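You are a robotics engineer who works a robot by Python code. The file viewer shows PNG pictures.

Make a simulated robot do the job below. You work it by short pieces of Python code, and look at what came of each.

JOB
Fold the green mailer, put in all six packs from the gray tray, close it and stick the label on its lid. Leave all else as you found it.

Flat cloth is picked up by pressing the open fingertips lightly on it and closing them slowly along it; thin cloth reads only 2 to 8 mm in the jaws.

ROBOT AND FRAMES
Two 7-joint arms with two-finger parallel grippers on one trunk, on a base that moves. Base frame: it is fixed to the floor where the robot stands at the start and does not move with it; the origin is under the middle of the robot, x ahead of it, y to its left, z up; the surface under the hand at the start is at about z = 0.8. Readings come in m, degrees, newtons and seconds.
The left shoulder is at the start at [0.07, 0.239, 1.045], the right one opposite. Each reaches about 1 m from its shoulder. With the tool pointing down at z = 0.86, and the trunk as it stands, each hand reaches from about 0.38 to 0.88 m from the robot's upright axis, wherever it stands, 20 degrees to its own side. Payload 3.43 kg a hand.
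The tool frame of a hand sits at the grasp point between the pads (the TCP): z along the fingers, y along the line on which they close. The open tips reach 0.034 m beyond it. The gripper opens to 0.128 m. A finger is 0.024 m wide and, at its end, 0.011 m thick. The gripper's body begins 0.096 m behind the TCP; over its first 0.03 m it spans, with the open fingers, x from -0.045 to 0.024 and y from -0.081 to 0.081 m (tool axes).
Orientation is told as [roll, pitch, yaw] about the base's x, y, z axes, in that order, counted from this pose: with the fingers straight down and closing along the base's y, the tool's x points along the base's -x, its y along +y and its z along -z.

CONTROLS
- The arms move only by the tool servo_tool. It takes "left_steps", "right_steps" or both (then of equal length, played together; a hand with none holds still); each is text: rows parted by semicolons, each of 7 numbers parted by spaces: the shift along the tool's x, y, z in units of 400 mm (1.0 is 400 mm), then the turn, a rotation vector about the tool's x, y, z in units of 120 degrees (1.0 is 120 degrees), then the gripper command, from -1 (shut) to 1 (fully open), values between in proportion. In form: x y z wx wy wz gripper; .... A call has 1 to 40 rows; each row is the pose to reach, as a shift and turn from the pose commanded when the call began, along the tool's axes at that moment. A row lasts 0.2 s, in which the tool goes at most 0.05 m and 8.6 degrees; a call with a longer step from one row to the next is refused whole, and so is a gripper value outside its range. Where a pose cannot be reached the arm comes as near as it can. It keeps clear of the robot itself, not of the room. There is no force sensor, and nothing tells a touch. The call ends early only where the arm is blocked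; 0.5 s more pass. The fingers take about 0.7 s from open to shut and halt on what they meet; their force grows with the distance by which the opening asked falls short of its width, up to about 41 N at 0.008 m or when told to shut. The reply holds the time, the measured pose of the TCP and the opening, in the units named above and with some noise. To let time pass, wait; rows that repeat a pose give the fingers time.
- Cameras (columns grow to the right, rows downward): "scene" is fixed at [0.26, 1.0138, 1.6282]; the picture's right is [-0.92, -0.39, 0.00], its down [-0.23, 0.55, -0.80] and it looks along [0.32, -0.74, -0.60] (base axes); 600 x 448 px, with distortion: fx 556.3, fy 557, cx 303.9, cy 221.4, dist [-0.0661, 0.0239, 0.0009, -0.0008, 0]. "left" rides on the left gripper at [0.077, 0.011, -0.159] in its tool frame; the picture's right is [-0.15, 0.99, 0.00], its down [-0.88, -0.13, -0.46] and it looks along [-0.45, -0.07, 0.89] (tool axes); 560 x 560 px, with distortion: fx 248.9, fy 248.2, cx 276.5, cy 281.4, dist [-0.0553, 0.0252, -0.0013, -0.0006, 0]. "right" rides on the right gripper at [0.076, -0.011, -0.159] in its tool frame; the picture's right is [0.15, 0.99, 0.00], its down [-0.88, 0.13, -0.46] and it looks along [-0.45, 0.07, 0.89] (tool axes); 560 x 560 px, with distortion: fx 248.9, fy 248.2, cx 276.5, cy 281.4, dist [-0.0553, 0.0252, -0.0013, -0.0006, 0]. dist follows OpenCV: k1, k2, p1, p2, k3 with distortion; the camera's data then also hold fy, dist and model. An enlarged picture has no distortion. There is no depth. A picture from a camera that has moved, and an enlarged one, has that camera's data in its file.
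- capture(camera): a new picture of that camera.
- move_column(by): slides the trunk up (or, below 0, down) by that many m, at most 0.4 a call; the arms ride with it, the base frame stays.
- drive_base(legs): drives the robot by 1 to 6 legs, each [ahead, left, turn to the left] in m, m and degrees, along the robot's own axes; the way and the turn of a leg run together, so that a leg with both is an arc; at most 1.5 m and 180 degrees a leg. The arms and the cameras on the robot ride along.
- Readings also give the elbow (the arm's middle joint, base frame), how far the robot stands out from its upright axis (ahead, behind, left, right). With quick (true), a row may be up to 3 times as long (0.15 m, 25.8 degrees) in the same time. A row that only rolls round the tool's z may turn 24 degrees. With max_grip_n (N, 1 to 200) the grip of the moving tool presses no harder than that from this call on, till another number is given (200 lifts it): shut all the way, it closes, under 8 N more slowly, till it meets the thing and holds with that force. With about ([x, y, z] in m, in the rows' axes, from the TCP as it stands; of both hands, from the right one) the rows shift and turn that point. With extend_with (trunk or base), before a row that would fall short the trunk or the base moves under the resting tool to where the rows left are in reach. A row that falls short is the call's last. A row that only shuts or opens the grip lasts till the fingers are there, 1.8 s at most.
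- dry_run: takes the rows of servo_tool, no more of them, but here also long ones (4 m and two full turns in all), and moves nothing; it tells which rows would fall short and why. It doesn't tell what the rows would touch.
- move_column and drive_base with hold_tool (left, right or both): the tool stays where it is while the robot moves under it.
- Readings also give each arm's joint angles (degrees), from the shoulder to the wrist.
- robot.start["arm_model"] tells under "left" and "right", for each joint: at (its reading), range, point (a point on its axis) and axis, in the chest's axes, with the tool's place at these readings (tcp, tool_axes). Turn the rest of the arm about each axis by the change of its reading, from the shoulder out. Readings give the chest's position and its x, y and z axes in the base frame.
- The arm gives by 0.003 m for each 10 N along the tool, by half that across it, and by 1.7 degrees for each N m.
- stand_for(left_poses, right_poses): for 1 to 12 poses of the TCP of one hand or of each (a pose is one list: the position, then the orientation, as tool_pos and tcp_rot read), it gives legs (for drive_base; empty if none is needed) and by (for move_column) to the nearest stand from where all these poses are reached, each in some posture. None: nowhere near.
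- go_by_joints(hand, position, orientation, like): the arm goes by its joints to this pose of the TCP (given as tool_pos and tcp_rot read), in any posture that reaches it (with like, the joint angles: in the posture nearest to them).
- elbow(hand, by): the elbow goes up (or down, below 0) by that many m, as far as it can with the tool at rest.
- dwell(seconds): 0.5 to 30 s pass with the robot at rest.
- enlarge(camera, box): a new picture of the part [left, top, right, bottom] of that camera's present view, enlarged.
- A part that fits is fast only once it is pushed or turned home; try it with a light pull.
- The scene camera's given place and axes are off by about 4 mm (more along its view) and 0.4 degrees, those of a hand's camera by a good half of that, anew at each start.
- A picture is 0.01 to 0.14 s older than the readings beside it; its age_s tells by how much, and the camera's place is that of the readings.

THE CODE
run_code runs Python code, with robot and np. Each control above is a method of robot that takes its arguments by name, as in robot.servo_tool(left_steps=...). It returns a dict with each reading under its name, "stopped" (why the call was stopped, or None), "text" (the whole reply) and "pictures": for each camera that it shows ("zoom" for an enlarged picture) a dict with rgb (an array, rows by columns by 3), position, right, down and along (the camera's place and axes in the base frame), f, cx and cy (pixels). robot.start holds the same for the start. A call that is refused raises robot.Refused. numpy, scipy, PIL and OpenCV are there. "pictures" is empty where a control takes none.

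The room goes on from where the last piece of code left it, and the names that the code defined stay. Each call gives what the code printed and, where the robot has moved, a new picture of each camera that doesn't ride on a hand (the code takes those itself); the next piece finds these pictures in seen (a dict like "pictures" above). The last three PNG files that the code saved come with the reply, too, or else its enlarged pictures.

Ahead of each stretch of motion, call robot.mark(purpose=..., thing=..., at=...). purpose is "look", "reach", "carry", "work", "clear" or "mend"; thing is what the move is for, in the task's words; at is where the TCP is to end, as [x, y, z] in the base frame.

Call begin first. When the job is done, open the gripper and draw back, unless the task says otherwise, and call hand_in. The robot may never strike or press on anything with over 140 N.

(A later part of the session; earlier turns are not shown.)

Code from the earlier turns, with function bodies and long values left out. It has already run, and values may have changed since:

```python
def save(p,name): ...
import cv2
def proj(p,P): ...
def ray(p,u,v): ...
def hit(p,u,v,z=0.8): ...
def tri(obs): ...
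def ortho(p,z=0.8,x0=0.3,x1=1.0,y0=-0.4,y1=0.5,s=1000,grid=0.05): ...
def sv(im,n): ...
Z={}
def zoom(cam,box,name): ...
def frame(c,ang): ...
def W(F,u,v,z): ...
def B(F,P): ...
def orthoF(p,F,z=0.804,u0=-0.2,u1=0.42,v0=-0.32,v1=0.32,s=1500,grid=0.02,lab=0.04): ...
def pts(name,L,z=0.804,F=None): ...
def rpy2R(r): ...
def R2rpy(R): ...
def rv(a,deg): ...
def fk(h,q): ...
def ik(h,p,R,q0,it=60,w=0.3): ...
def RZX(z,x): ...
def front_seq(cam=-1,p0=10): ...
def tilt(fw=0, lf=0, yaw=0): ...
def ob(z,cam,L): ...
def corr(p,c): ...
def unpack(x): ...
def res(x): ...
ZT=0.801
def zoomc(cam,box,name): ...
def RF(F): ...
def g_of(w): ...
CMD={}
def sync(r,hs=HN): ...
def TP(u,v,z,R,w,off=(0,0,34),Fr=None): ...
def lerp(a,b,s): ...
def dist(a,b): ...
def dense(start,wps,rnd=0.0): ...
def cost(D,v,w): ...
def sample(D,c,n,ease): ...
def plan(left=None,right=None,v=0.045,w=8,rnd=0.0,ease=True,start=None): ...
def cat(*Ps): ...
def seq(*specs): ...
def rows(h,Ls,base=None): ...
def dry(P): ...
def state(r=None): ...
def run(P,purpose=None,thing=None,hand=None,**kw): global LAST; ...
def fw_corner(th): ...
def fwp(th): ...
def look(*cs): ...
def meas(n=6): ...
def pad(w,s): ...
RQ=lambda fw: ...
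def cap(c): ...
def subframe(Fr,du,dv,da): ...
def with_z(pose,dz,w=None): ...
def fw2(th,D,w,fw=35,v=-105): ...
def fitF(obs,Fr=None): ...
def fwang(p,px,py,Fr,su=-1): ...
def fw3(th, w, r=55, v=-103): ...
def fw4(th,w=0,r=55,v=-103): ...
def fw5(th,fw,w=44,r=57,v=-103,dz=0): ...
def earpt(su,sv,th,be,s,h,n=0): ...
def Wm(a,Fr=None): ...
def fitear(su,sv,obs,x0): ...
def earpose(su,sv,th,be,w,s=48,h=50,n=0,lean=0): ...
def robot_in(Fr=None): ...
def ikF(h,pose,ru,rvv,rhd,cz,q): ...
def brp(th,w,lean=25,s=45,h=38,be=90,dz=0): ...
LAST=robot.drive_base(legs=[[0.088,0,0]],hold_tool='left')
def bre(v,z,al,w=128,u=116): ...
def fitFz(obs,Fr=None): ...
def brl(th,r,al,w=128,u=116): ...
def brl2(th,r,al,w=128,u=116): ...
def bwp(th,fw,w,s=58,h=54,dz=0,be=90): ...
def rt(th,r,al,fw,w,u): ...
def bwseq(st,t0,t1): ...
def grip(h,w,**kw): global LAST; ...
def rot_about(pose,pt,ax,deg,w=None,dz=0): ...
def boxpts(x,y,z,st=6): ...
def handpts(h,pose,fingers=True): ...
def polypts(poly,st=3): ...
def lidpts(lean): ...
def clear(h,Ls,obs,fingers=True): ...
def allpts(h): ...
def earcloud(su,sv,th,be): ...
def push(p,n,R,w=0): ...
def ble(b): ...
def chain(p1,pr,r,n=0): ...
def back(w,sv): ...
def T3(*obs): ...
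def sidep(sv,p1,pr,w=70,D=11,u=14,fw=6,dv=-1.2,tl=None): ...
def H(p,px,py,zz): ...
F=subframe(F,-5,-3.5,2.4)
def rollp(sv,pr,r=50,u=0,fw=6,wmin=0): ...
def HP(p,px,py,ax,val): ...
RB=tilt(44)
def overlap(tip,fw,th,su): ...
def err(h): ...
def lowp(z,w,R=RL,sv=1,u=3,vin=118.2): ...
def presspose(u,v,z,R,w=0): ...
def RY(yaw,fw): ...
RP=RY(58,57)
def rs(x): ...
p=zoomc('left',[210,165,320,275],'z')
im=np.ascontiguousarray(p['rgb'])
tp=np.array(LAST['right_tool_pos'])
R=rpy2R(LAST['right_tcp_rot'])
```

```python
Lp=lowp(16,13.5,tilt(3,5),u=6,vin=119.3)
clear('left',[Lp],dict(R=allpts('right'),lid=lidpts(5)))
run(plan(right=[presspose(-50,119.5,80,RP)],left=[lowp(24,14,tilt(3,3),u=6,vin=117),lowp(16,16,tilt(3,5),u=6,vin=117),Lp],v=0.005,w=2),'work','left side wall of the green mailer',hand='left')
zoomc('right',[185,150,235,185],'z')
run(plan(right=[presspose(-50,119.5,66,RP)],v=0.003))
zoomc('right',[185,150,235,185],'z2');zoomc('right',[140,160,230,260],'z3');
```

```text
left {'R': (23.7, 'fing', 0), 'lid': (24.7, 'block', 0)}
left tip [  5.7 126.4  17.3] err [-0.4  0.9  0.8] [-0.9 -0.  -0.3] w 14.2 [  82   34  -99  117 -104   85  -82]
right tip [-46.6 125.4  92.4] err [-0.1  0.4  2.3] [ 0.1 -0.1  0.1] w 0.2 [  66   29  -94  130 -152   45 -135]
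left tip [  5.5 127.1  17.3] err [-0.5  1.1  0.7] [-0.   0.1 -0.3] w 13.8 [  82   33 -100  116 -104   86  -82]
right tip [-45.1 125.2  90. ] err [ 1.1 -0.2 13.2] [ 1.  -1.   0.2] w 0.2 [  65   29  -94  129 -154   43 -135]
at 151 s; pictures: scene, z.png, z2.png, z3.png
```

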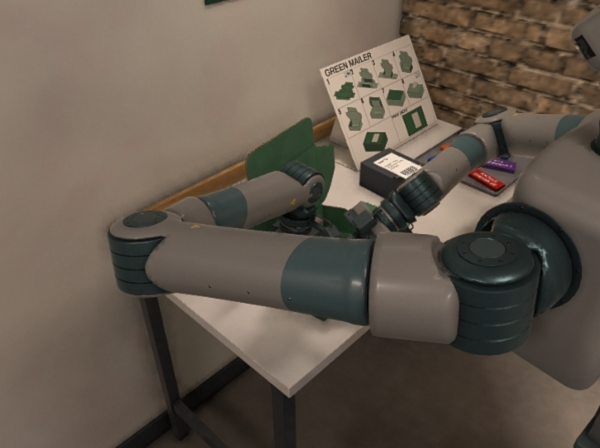

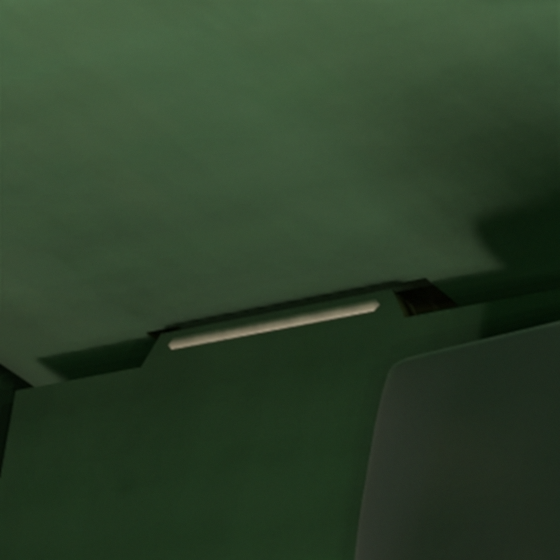

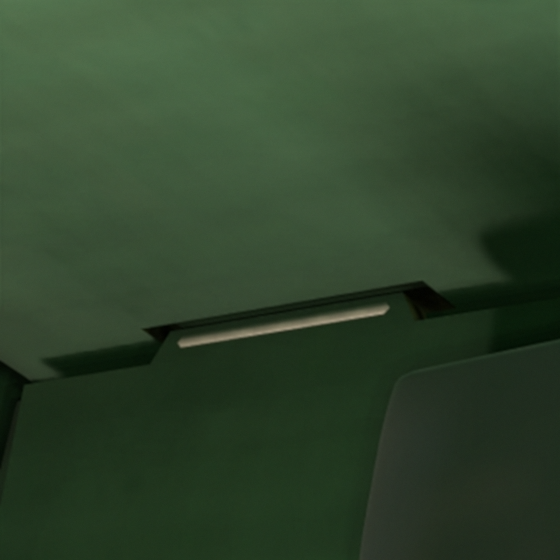

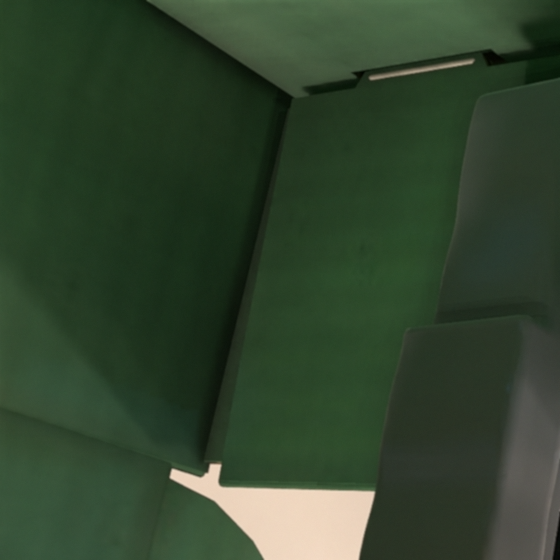

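```python
zoomc('right',[295,220,335,260],'z');zoomc('left',[205,115,305,215],'z2');zoomc('right',[155,225,195,260],'z4');
```

```text
at 152 s; pictures: z.png, z2.png, z4.png
```

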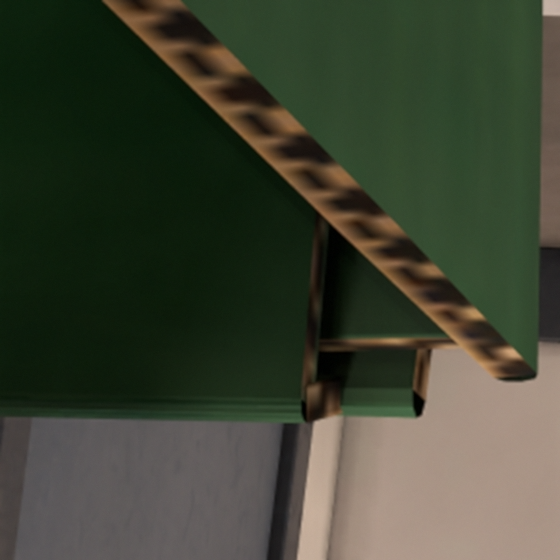

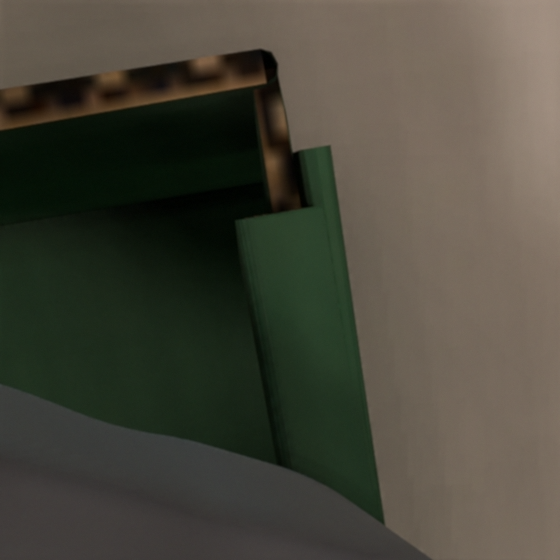

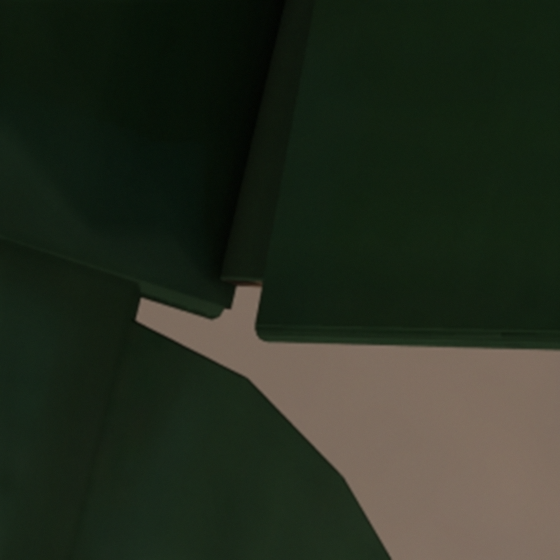

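```python
run(plan(right=[presspose(-50,119.5,73,RP)],v=0.004))
zoomc('right',[295,215,335,255],'z');zoomc('right',[185,150,235,185],'z2');zoomc('right',[155,225,195,260],'z4');
```

```text
left tip [  5.4 127.1  17.2] err [-0.6  1.1  0.6] [-0.   0.1 -0.3] w 13.8 [  83   33 -100  116 -104   86  -82]
right tip [-45.2 125.   89.6] err [ 1.2 -0.2  6.2] [ 0.5 -0.5  0.1] w 0.2 [  65   29  -94  130 -153   44 -135]
at 152 s; pictures: scene, z.png, z2.png, z4.png
```

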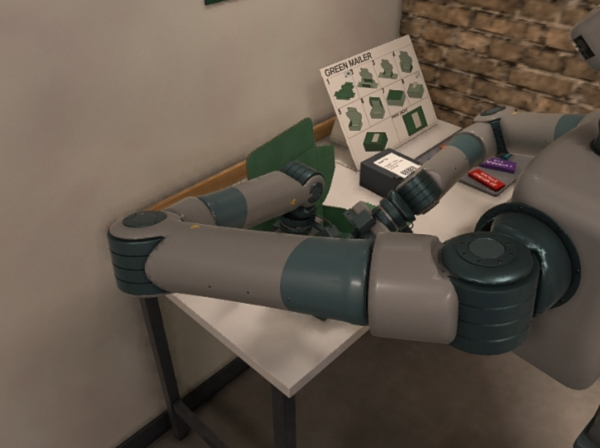

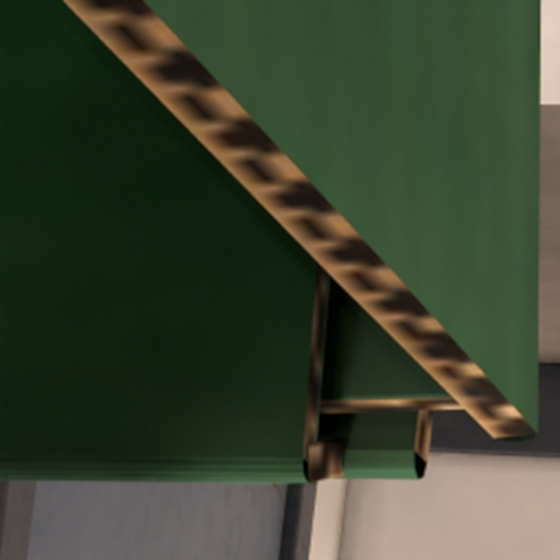

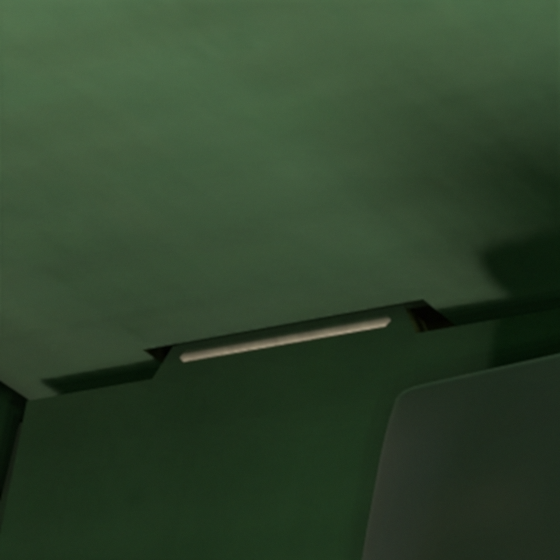

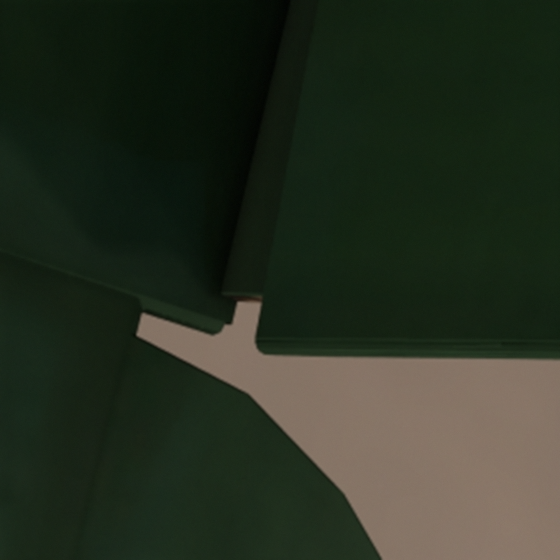

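```python
F=subframe(F,0,1,0)
PR=plan(right=[presspose(-52,118,98,RP),presspose(-48,50,100,RY(52,54)),presspose(-25,-25,100,RY(35,48),20),TP(5,-126,104,RB,60),TP(21,-128,42,RB,60)],rnd=0.02)
dry(PR); run(PR,'mend','right ears of the green mailer')
V=look('right'); zoomc('left',[0,220,160,420],'z2');
```

```text
11 rows: every row is in reach
left tip [  4.7 124.9  17.6] err [-1.3  0.   1. ] [-0.2 -0.  -0.4] w 14.2 [  83   33 -100  117 -104   86  -82]
right tip [  21.6 -127.5   43.4] err [0.6 0.3 1.4] [ 0.3 -0.   0.2] w 60.3 [  62   38  -88  131 -160   84 -100]
at 155 s; pictures: scene, right.png, z2.png
```

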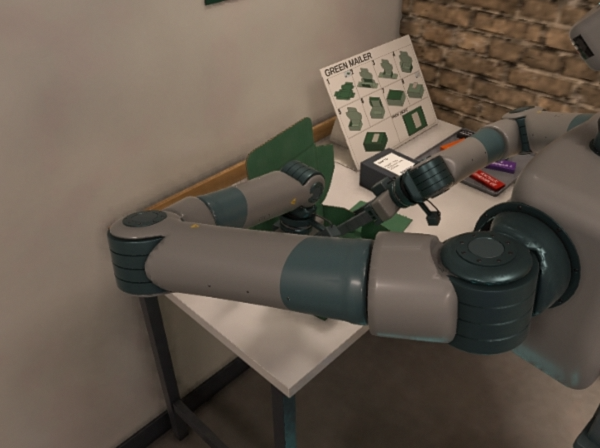

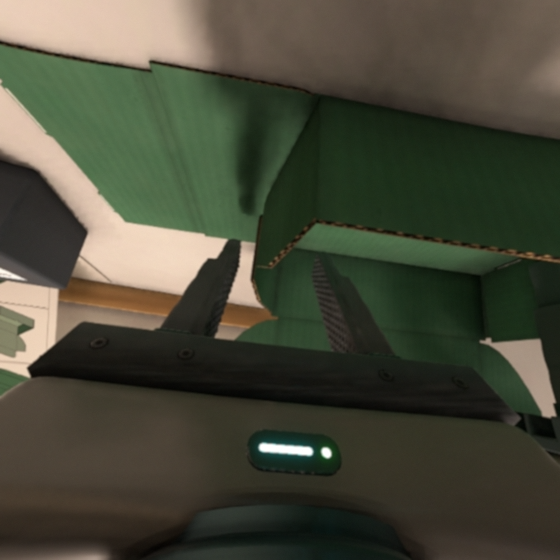

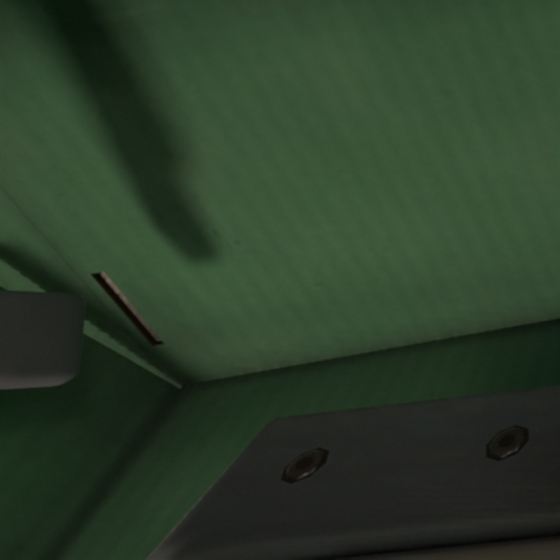

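```python
import inspect
state()
look('left','right','scene')
```

```text
left tip [  4.7 124.9  17.6] err [-1.3  0.   1. ] [-0.2 -0.  -0.4] w 14.2 [  83   33 -100  117 -104   86  -82]
right tip [  21.6 -127.5   43.4] err [0.6 0.3 1.4] [ 0.3 -0.   0.2] w 60.3 [  62   38  -88  131 -160   84 -100]
at 155 s; pictures: left.png, right.png, scene.png
```

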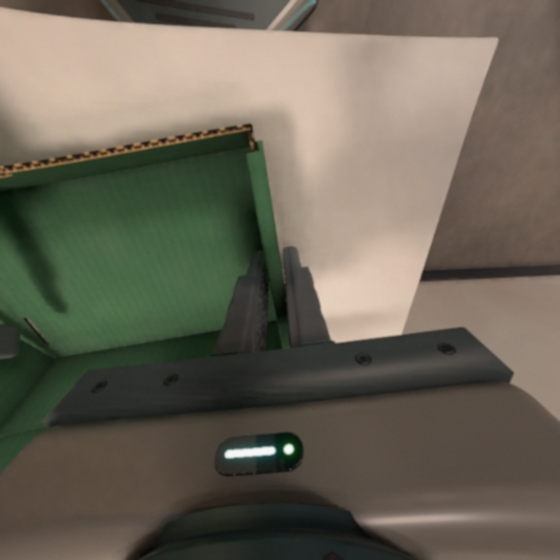

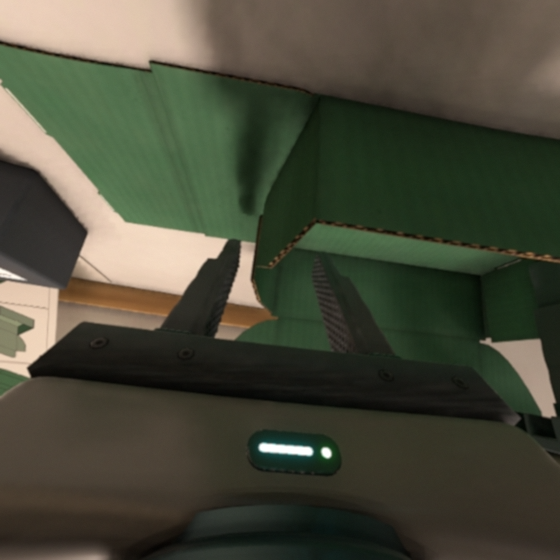

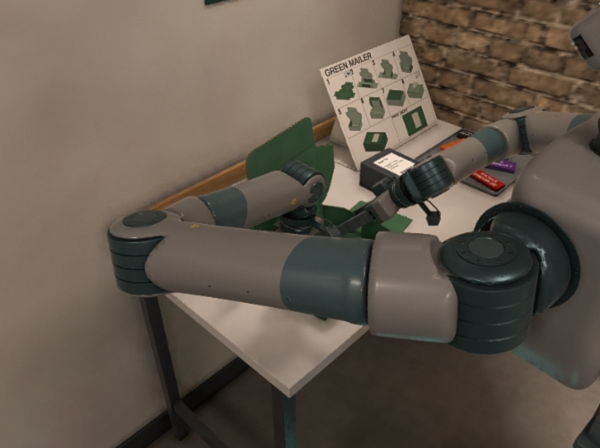

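```python
run(plan(right=[TP(21,-122,38,RB,24)],v=0.03),'work','green mailer: right ears')
grip('right',0,max_grip_n=26)
run(plan(right=[TP(23,-122,8,RB,0)],v=0.012),'work','green mailer: right ears')
L=look('left','right')
```

```text
left tip [  4.7 125.   17.4] err [-1.3  0.1  0.8] [-0.2 -0.  -0.4] w 14.2 [  83   33 -100  117 -104   86  -82]
right tip [  22.5 -120.7   38. ] err [1.5 1.1 0. ] [0.3 0.1 0. ] w 24.3 [  61   37  -88  131 -161   85 -100]
left tip [  4.6 125.1  17.5] err [-1.4  0.2  0.9] [-0.2 -0.  -0.4] w 14.2 [  83   33 -100  117 -104   86  -82]
right tip [  22.6 -121.3   38.1] err [1.6 0.6 0.1] [ 0.1  0.1 -0.1] w 2.5 [  61   37  -88  131 -160   85 -100]
left tip [  4.7 125.6  17.3] err [-1.3  0.7  0.7] [-0.2 -0.  -0.4] w 14.3 [  83   33 -100  116 -104   86  -82]
right tip [  23.6 -121.7   19.2] err [ 0.6  0.2 11.2] [0.1 0.1 0. ] w 2.6 [  61   37  -90  128 -162   82  -99]
at 159 s; pictures: scene, left.png, right.png
```

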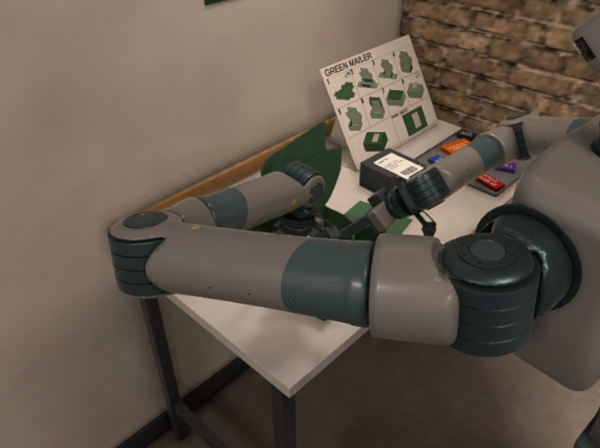

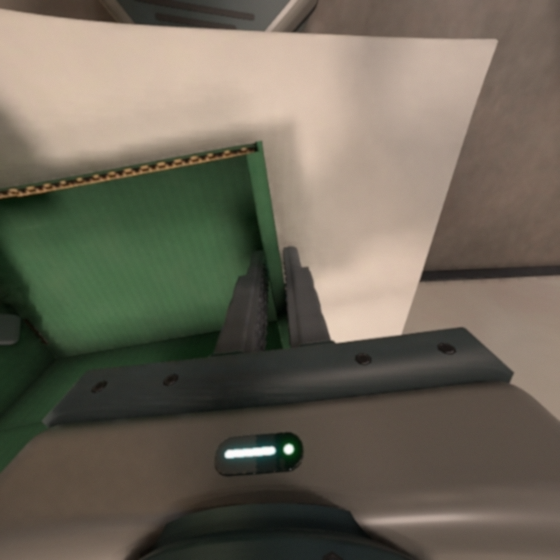

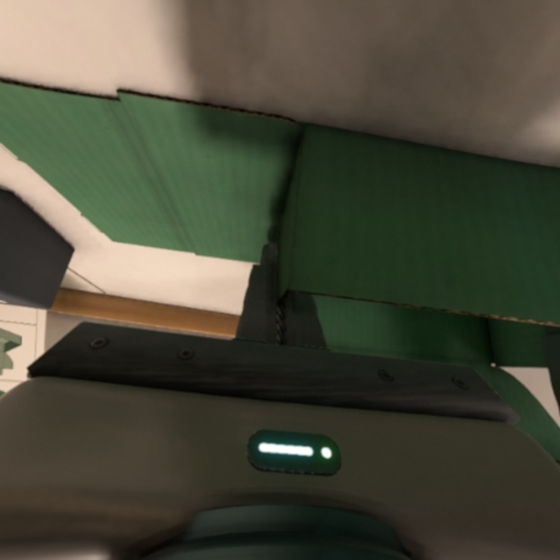

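```python
for c in ('left','right'):
    print(c,np.round((B(F,L[c]['position'])-[0,0,ZT])*1e3,1))
for nm,pt in dict(tabF0=(-56,119,0),tabF1=(-30,119,0),tabB0=(30,119,0),tabB1=(56,119,0),ridgeF=(-78,123,80),ridgeM=(0,123,80)).items():
    print(nm,[np.round(proj(L[c],Wm(*pt))[0],1) for c in ('left','right')])
zoomc('left',[215,130,315,260],'a.png');zoomc('left',[235,180,295,240],'b.png');zoomc('right',[480,290,560,380],'c.png')
```

```text
left [-82.6 121.7 207.7]
right [-163.9 -133.3  106.2]
Traceback (most recent call last):
  File "code115", line 4, in <module>
    print(nm,[np.round(proj(L[c],Wm(*pt))[0],1) for c in ('left','right')])
                                 ~~^^^^^
TypeError: Wm() takes from 1 to 2 positional arguments but 3 were given
at 159 s; pictures: none, as the robot has not moved
```

```python
for nm,pt in dict(tabF0=(-56,119,0),tabF1=(-30,119,0),tabB0=(30,119,0),tabB1=(56,119,0),ridgeF=(-78,123,80),ridgeM=(0,123,80)).items():
    print(nm,[np.round(proj(L[c],Wm(pt))[0],1) for c in ('left','right')])
zoomc('left',[215,130,315,260],'a.png');zoomc('left',[235,180,295,240],'b.png');zoomc('right',[480,290,560,380],'c.png')
```

```text
tabF0 [array([253.1, 182.2]), array([690.8, 224.5])]
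tabF1 [array([259.3, 214.7]), array([614.8, 246. ])]
tabB0 [array([271. , 276.8]), array([522.5, 274.8])]
tabB1 [array([275.2, 299.2]), array([497.2, 283.2])]
ridgeF [array([254.4, 154.6]), array([1109.2,  396.8])]
ridgeM [array([279.3, 294.8]), array([600.6, 361.8])]
at 159 s; pictures: a.png.png, b.png.png, c.png.png
```

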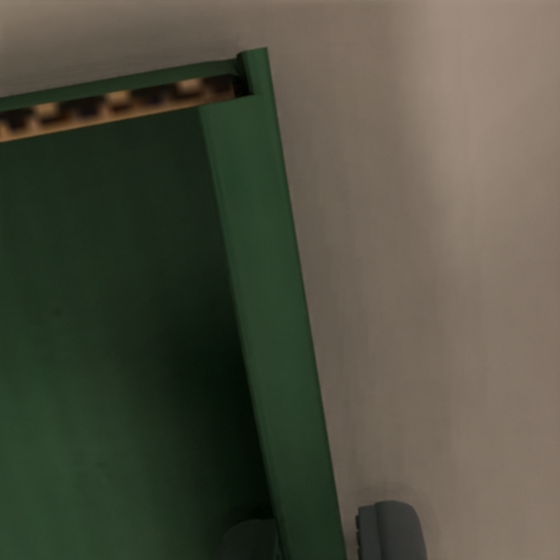

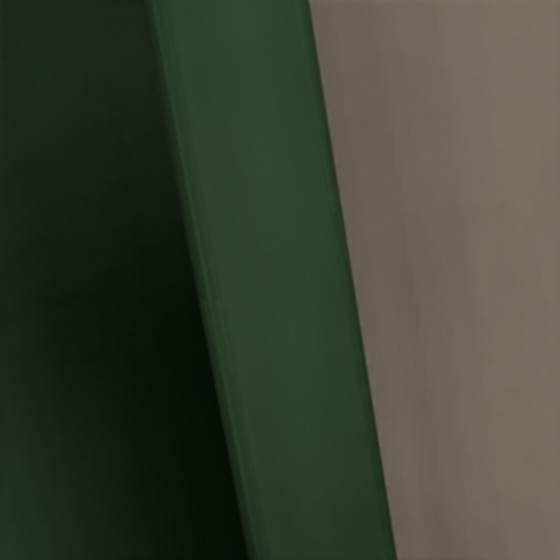

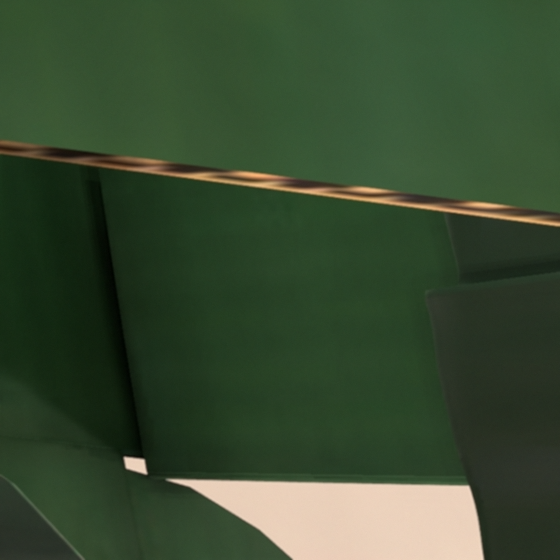

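```python
robot.mark(purpose='work',thing='green mailer: left inner wall',at=[round(float(x),4) for x in CMD['left'][0]])
grip('left',0,max_grip_n=18)
L=look('left','right')
zoomc('left',[215,130,315,260],'a');zoomc('right',[470,300,550,380],'c')
```

```text
left tip [  5.1 124.8  19.6] err [-0.8  0.6  3.1] [-1.4  0.1 -0.2] w 11.1 [  82   34  -99  117 -104   85  -82]
right tip [  23.6 -121.8   19.2] err [ 0.6  0.  11.2] [ 0.4 -0.  -0. ] w 2.6 [  61   37  -90  128 -162   82  -99]
at 160 s; pictures: scene, right.png, a.png, c.png
```

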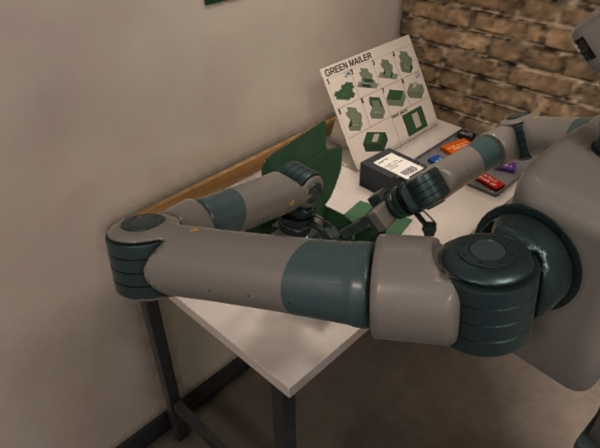

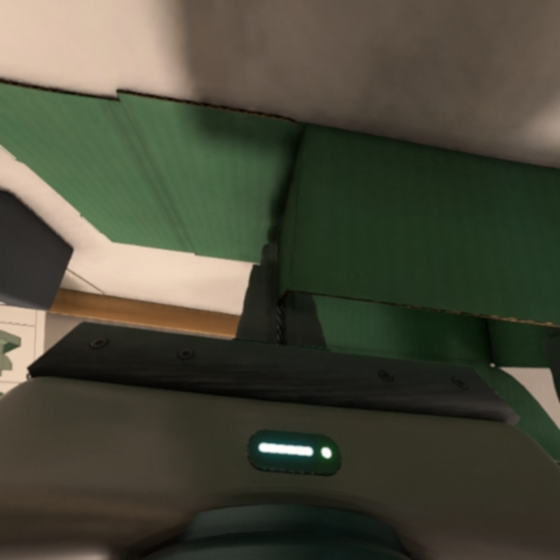

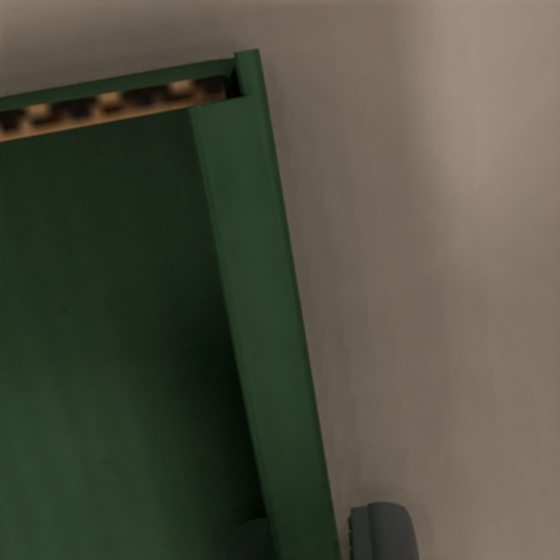

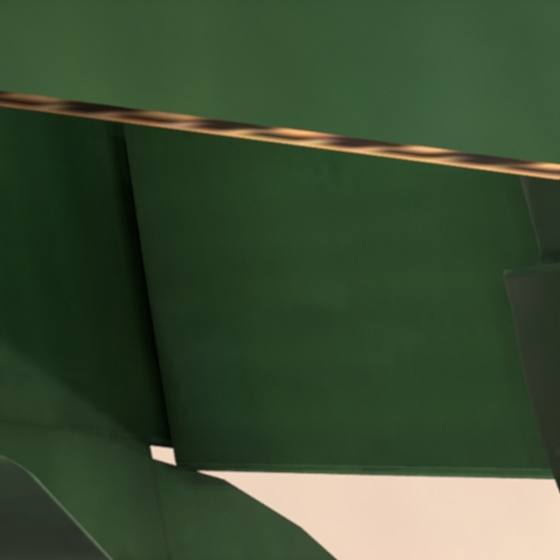

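```python
Z['c0']=Z['c'];Z['a0']=Z['a']
run(plan(left=[with_z(CMD['left'],-10)],v=0.008),'work','green mailer: left inner wall')
L=look('left','right')
zoomc('left',[215,130,315,260],'a');zoomc('right',[470,300,550,380],'c')
```

```text
left tip [  5.2 123.8  15.6] err [-0.8 -0.2  9.1] [-1.7  0.1 -0.2] w 11.2 [  82   34  -99  117 -105   85  -83]
right tip [  23.6 -121.5   19.3] err [ 0.6  0.3 11.2] [ 0.2 -0.1  0.1] w 2.6 [  61   37  -90  128 -162   82  -99]
at 161 s; pictures: scene, right.png, a.png, c.png
```

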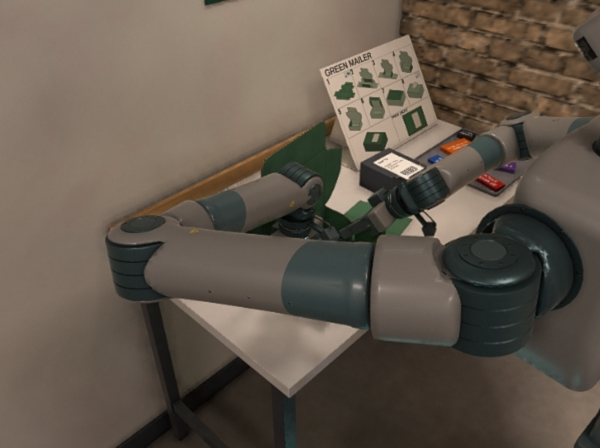

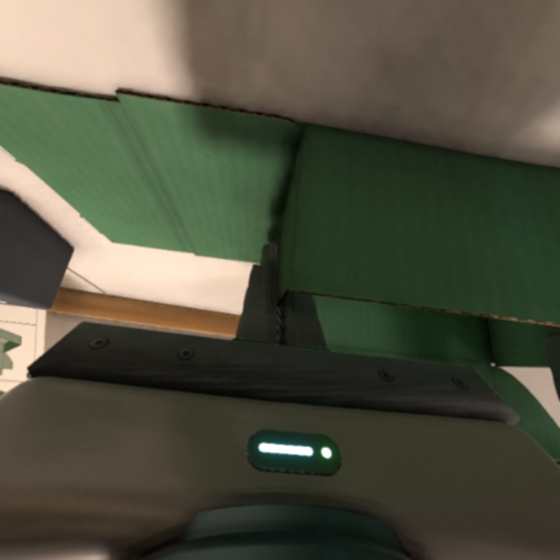

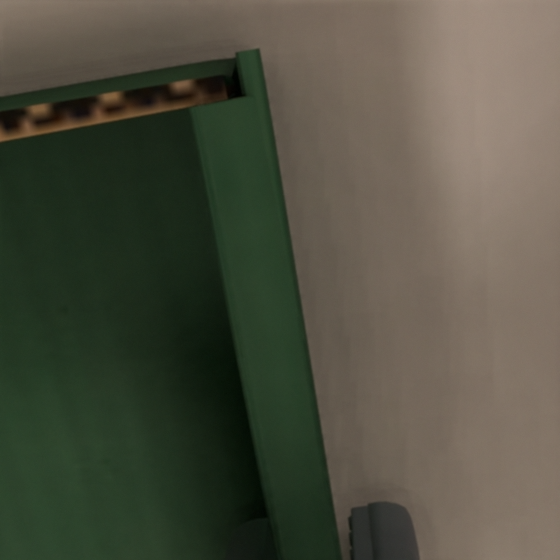

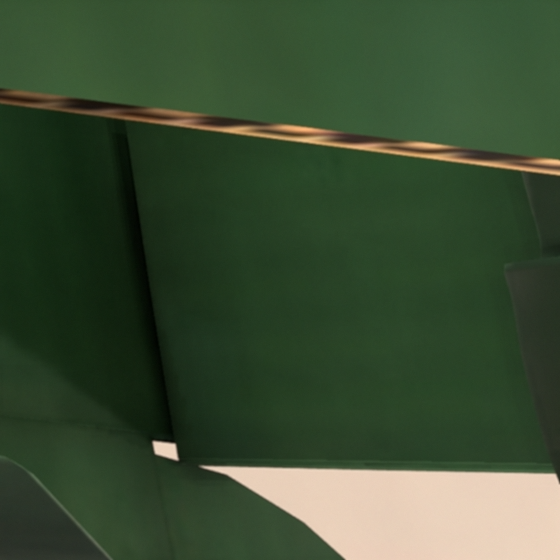

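```python
p=zoomc('right',[480,352,510,382],'c')
p2=zoomc('right',[480,310,510,340],'d')
print(HP(Z['c0'],178,467,1,118),HP(Z['c0'],500,473,1,118),HP(Z['c0'],150,445,0,80),HP(Z['c0'],172,447,0,80))
state(robot.dwell(seconds=0.5)) if False else None
```

```text
[ 75.  118.   85.3] [ 32.8 118.   85.3] [ 80.  119.3  82.1] [ 80.  122.9  82.1]
at 161 s; pictures: c.png, d.png
```

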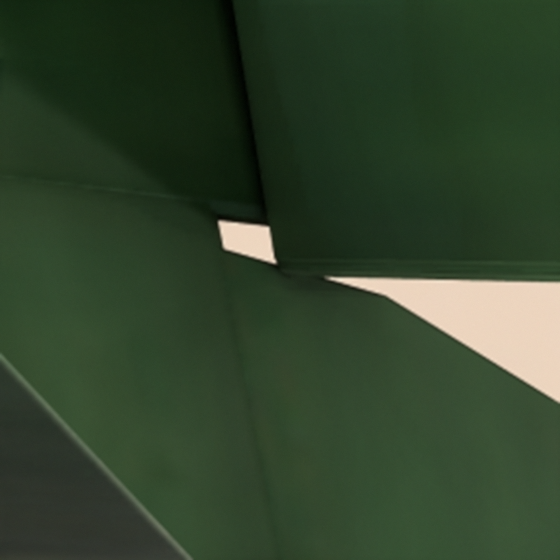

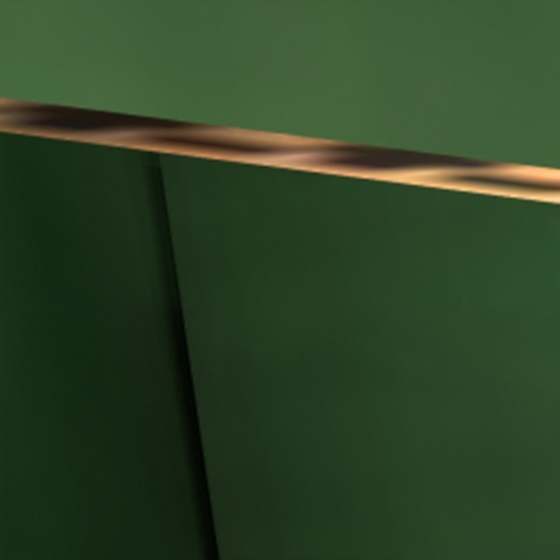

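```python
run(plan(right=[TP(23,-122,17,RB,0)],v=0.03),'clear','green mailer: right ears')
grip('right',26,max_grip_n=200)
path=[TP(18,-124,50,RB,26),TP(0,-115,102,RB,26),presspose(-25,-25,100,RY(35,48)),presspose(-48,50,100,RY(52,54)),presspose(-54,119.5,98,RP),presspose(-50,119.5,88,RP)]
P=plan(right=path,rnd=.02)
dry(P)
run(P,'reach','green mailer: left ridge')
L=look('left','right')
zoomc('right',[185,150,235,185],'t');zoomc('right',[285,210,345,270],'r')
```

```text
left tip [  4.9 125.7  14.8] err [-1.2  1.8  8.3] [-1.9 -0.1 -0.2] w 11.3 [  82   34  -99  117 -105   85  -82]
right tip [  23.7 -121.8   19.3] err [0.6 0.1 2.2] [ 0.2 -0.1 -0. ] w 2.6 [  61   37  -90  129 -162   82  -99]
left tip [  4.9 125.6  14.8] err [-1.1  1.7  8.3] [-1.9 -0.1 -0.2] w 11.3 [  82   34  -99  117 -105   85  -82]
right tip [  23.5 -121.9   18.8] err [ 0.5 -0.   1.7] [ 0.2 -0.1 -0. ] w 25.6 [  61   37  -90  128 -163   82  -99]
11 rows: every row is in reach
left tip [  5.  125.4  14.6] err [-1.   1.4  8.1] [-1.8 -0.  -0.3] w 11.2 [  82   34  -99  117 -105   85  -82]
right tip [-46.8 124.5 100.4] err [-0.5 -0.4  2.3] [-0.  -0.  -0.3] w 0.1 [  68   29  -93  130 -151   46 -134]
at 165 s; pictures: scene, right.png, t.png, r.png
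```

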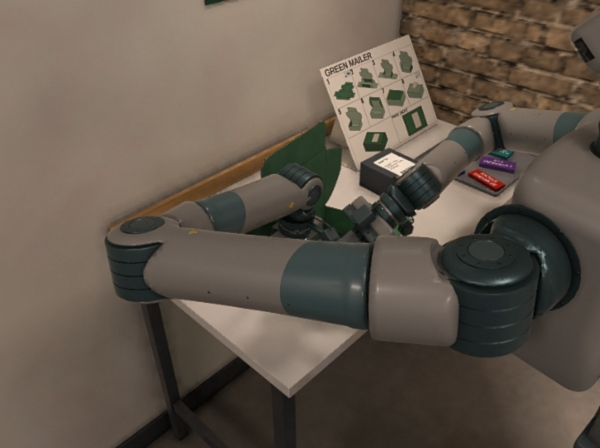

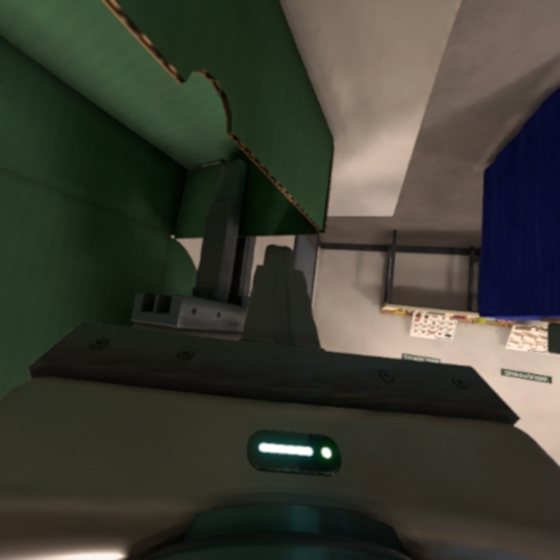

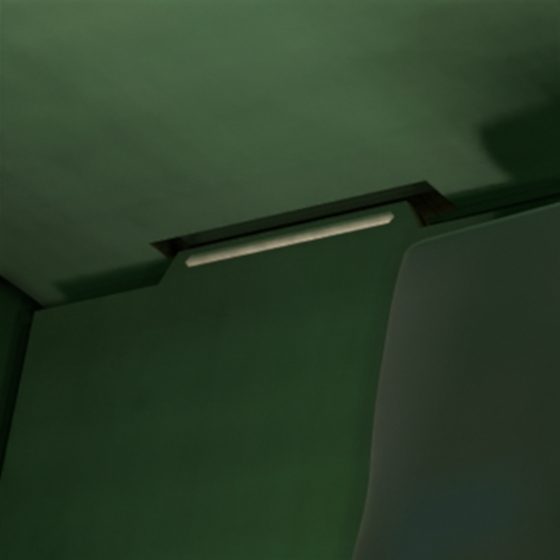

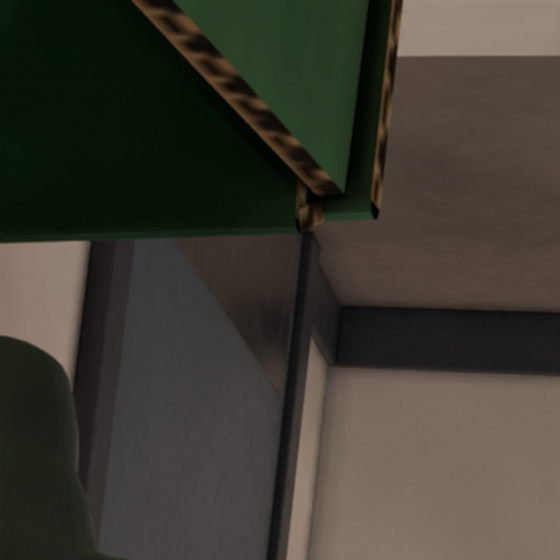

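```python
run(plan(right=[presspose(-50,119.5,69,RP)],v=0.012),'work','green mailer: left ridge')
L=look('left','right')
zoomc('right',[185,150,235,185],'t');zoomc('right',[285,210,345,270],'r')
```

```text
left tip [  3.  125.3  14.3] err [-3.   1.3  7.8] [-1.8 -0.  -0.3] w 11.3 [  82   34  -99  117 -105   84  -83]
right tip [-46.3 124.1  91. ] err [-0.1 -1.3 11.2] [ 1. -1. -0.] w 0.1 [  65   29  -93  130 -154   44 -135]
at 166 s; pictures: scene, right.png, t.png, r.png
```

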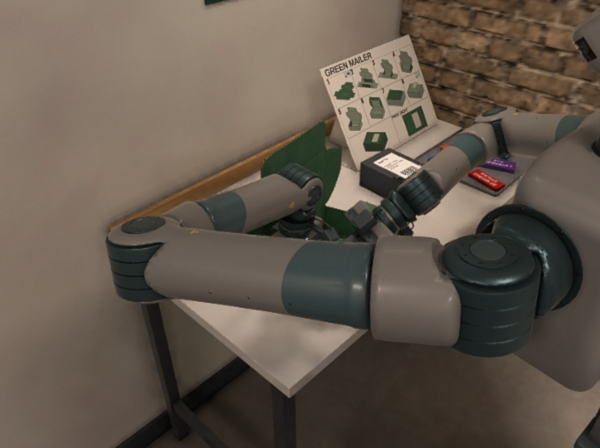

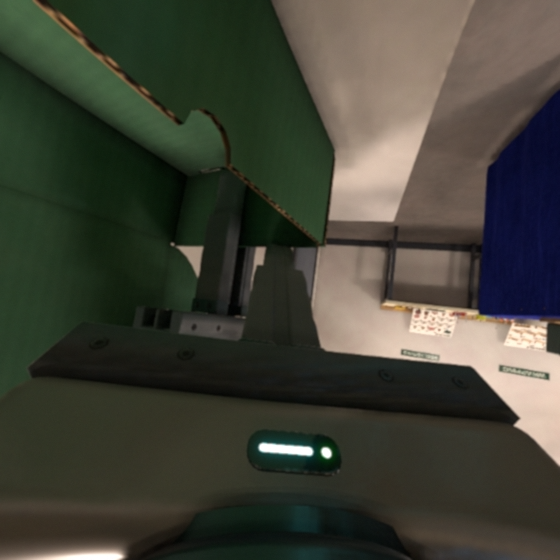

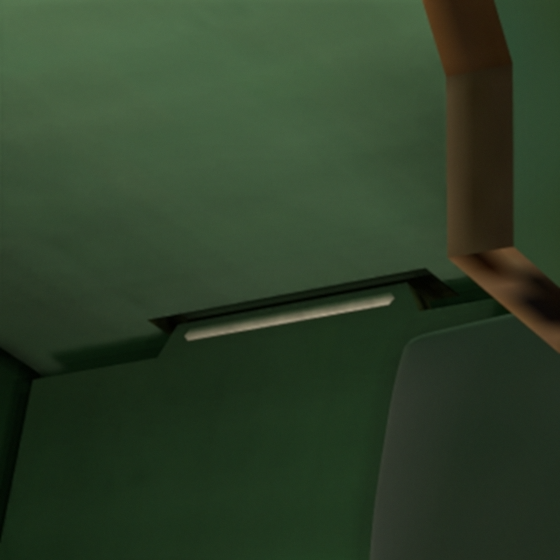

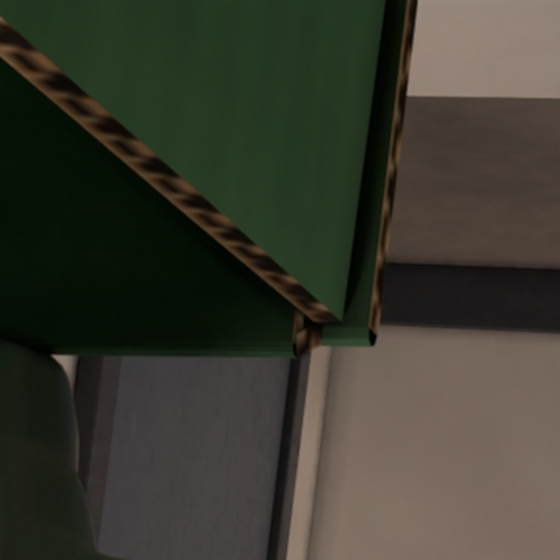

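```python
for c in ('left','right'):
    print(c,np.round((B(F,L[c]['position'])-[0,0,ZT])*1e3,1))
zoomc('right',[312,238,330,254],'r2');zoomc('right',[195,162,230,180],'t2');zoomc('left',[225,135,315,245],'a')
```

```text
left [-83.5 125.9 205.9]
right [-145.2  -54.7  127.2]
at 166 s; pictures: r2.png, t2.png, a.png
```

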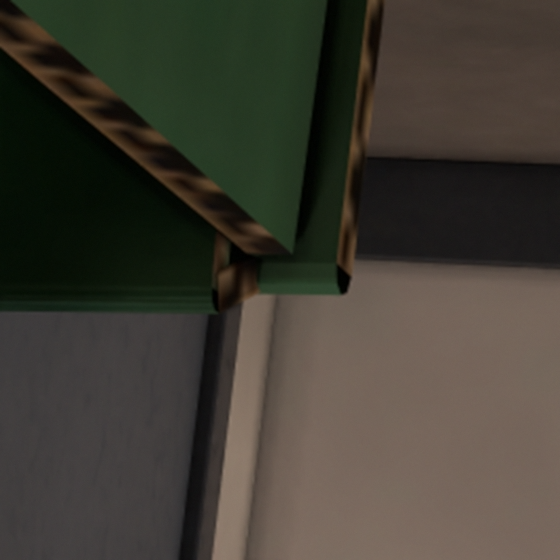

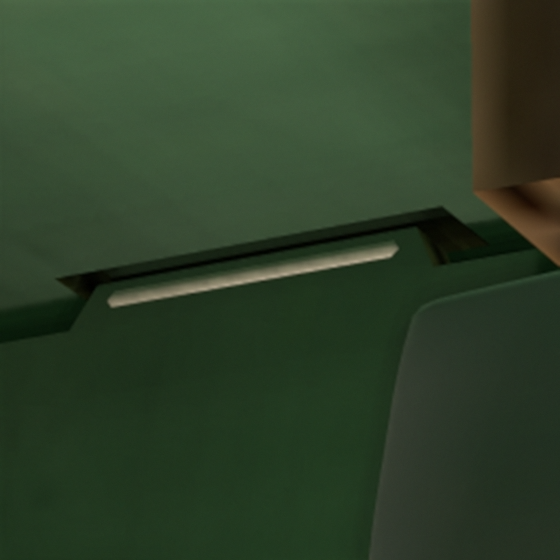

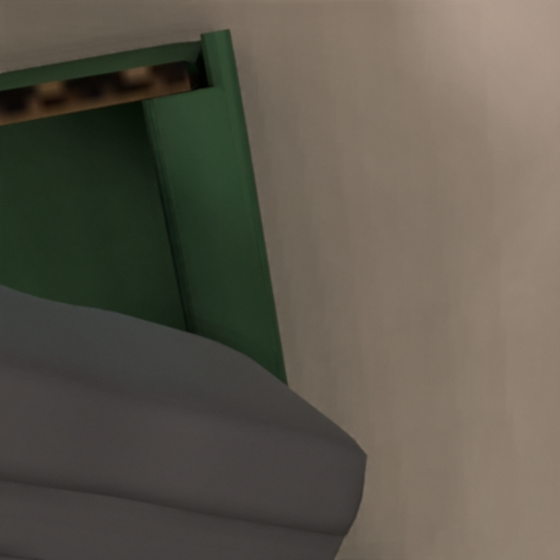

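```python
zoomc('right',[196,172,208,184],'tl');zoomc('right',[216,167,228,179],'tr');zoomc('right',[184,174,200,190],'tb')
for k in ('t2','tl','tr'): print(k,Z[k]['f'],Z[k]['cx'],Z[k]['cy'])
```

```text
t2 3783.0 1264.4 1980.9
tl 3783.0 1424.7 1872.7
tr 3783.0 1116.7 1948.4
at 166 s; pictures: tl.png, tr.png, tb.png
```

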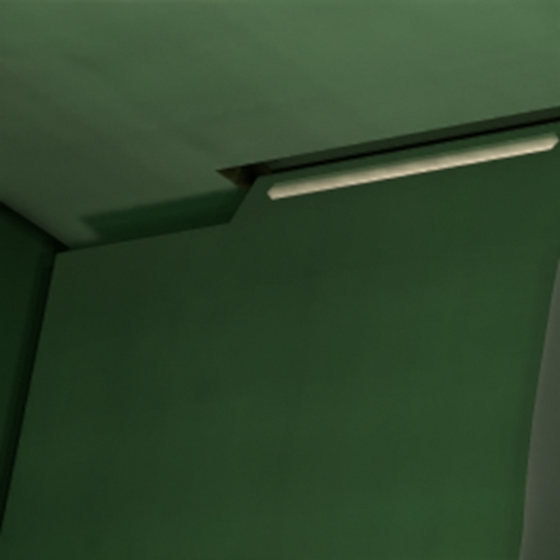

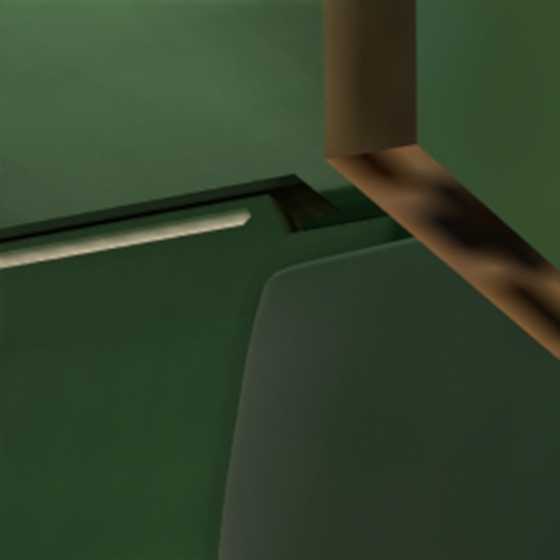

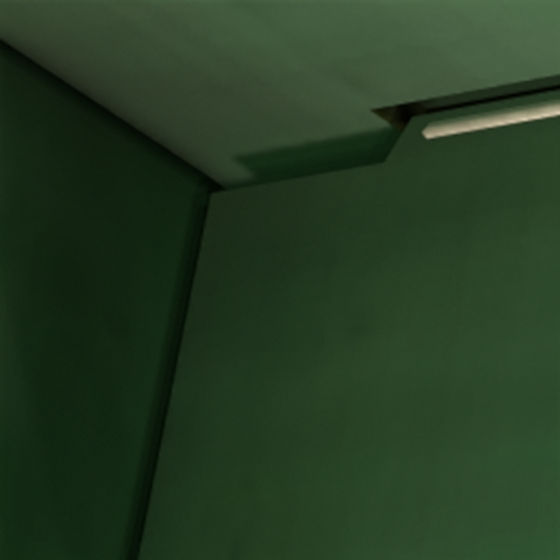

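```python
p=Z['t2']
g=p['rgb'].astype(float)
im=np.clip((g/90.)**0.7*255,0,255).astype('u1')
big=cv2.resize(im[180:360,20:160],None,fx=4,fy=4,interpolation=cv2.INTER_CUBIC);big2=cv2.resize(im[150:330,380:520],None,fx=4,fy=4,interpolation=cv2.INTER_CUBIC)
from PIL import Image
Image.fromarray(np.hstack([big,big2])).save('m.png')
a,b,c=H(p,56,277,2),H(p,443,207,2),H(p,488,244,2);print('slot',a,b,c,'mid',(a[0]+b[0])/2)
vn=(a[1]+b[1])/2
for d in (0.3,0.6,1,1.4,1.8):
    q=[HP(p,x,y,1,vn+d) for x,y in ((99,285),(420,227),(68,330),(438,265),(106,302),(399,248))]
    print(d,[tuple(k[[0,2]]) for k in q],[(q[i][0]+q[i+1][0])/2 for i in (0,2,4)])
```

```text
slot [ 55.1 116.2] [ 21.9 116.7] [ 21.8 121.1] mid 38.5
0.3 [(np.float64(51.5), np.float64(2.8)), (np.float64(23.6), np.float64(3.1)), (np.float64(53.8), np.float64(5.7)), (np.float64(21.6), np.float64(5.9)), (np.float64(50.6), np.float64(4.1)), (np.float64(25.1), np.float64(4.2))] [np.float64(37.55), np.float64(37.7), np.float64(37.85)]
0.6 [(np.float64(51.8), np.float64(2.6)), (np.float64(23.9), np.float64(2.8)), (np.float64(54.1), np.float64(5.5)), (np.float64(21.9), np.float64(5.7)), (np.float64(50.9), np.float64(3.9)), (np.float64(25.4), np.float64(4.0))] [np.float64(37.849999999999994), np.float64(38.0), np.float64(38.15)]
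1 [(np.float64(52.3), np.float64(2.3)), (np.float64(24.3), np.float64(2.6)), (np.float64(54.6), np.float64(5.2)), (np.float64(22.3), np.float64(5.4)), (np.float64(51.4), np.float64(3.6)), (np.float64(25.8), np.float64(3.7))] [np.float64(38.3), np.float64(38.45), np.float64(38.6)]
1.4 [(np.float64(52.8), np.float64(2.0)), (np.float64(24.7), np.float64(2.3)), (np.float64(55.0), np.float64(4.9)), (np.float64(22.7), np.float64(5.1)), (np.float64(51.8), np.float64(3.4)), (np.float64(26.2), np.float64(3.4))] [np.float64(38.75), np.float64(38.85), np.float64(39.0)]
1.8 [(np.float64(53.2), np.float64(1.7)), (np.float64(25.1), np.float64(2.0)), (np.float64(55.5), np.float64(4.6)), (np.float64(23.0), np.float64(4.8)), (np.float64(52.3), np.float64(3.1)), (np.float64(26.6), np.float64(3.2))] [np.float64(39.150000000000006), np.float64(39.25), np.float64(39.45)]
at 166 s; pictures: m.png
```

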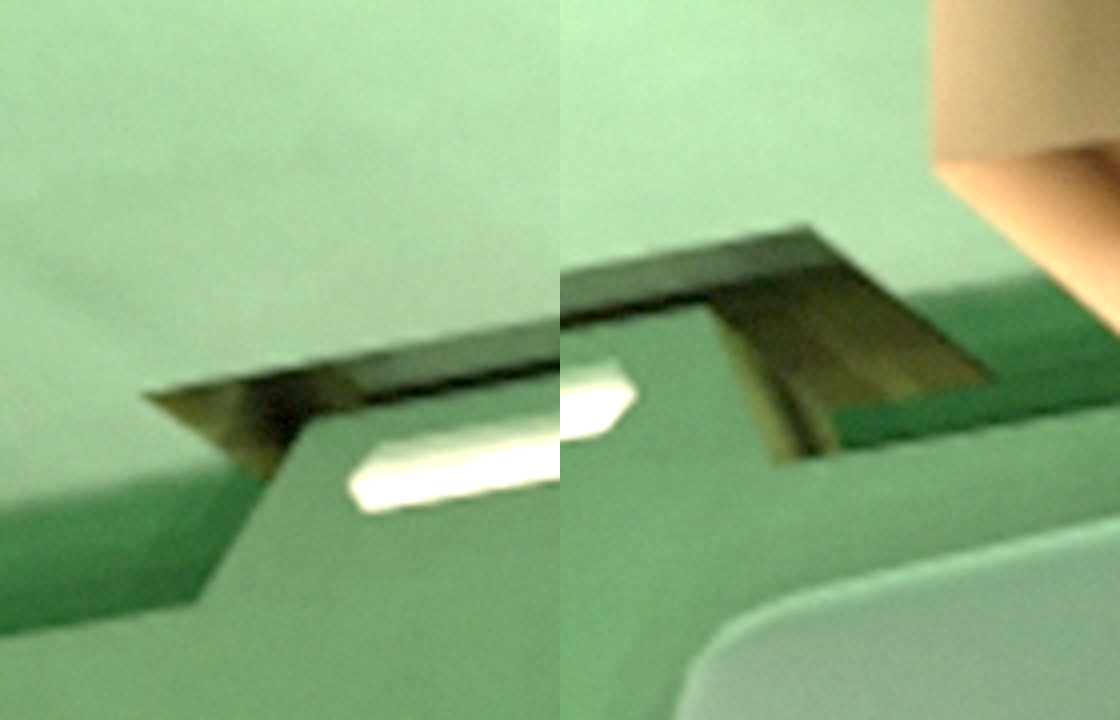

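```python
run(plan(right=[presspose(-50,119.5,63,RP)],v=0.008),'work','green mailer: left ridge')
zoomc('right',[195,162,230,180],'t2');zoomc('right',[312,238,330,254],'r2')
```

```text
left tip [  3.  125.4  14.2] err [-3.   1.4  7.7] [-1.8 -0.  -0.3] w 11.3 [  82   34  -99  117 -105   84  -83]
right tip [-46.4 124.   90.8] err [-0.3 -1.5 16.7] [ 1.5 -1.5  0. ] w 0.1 [  65   30  -93  130 -155   43 -135]
at 167 s; pictures: scene, t2.png, r2.png
```

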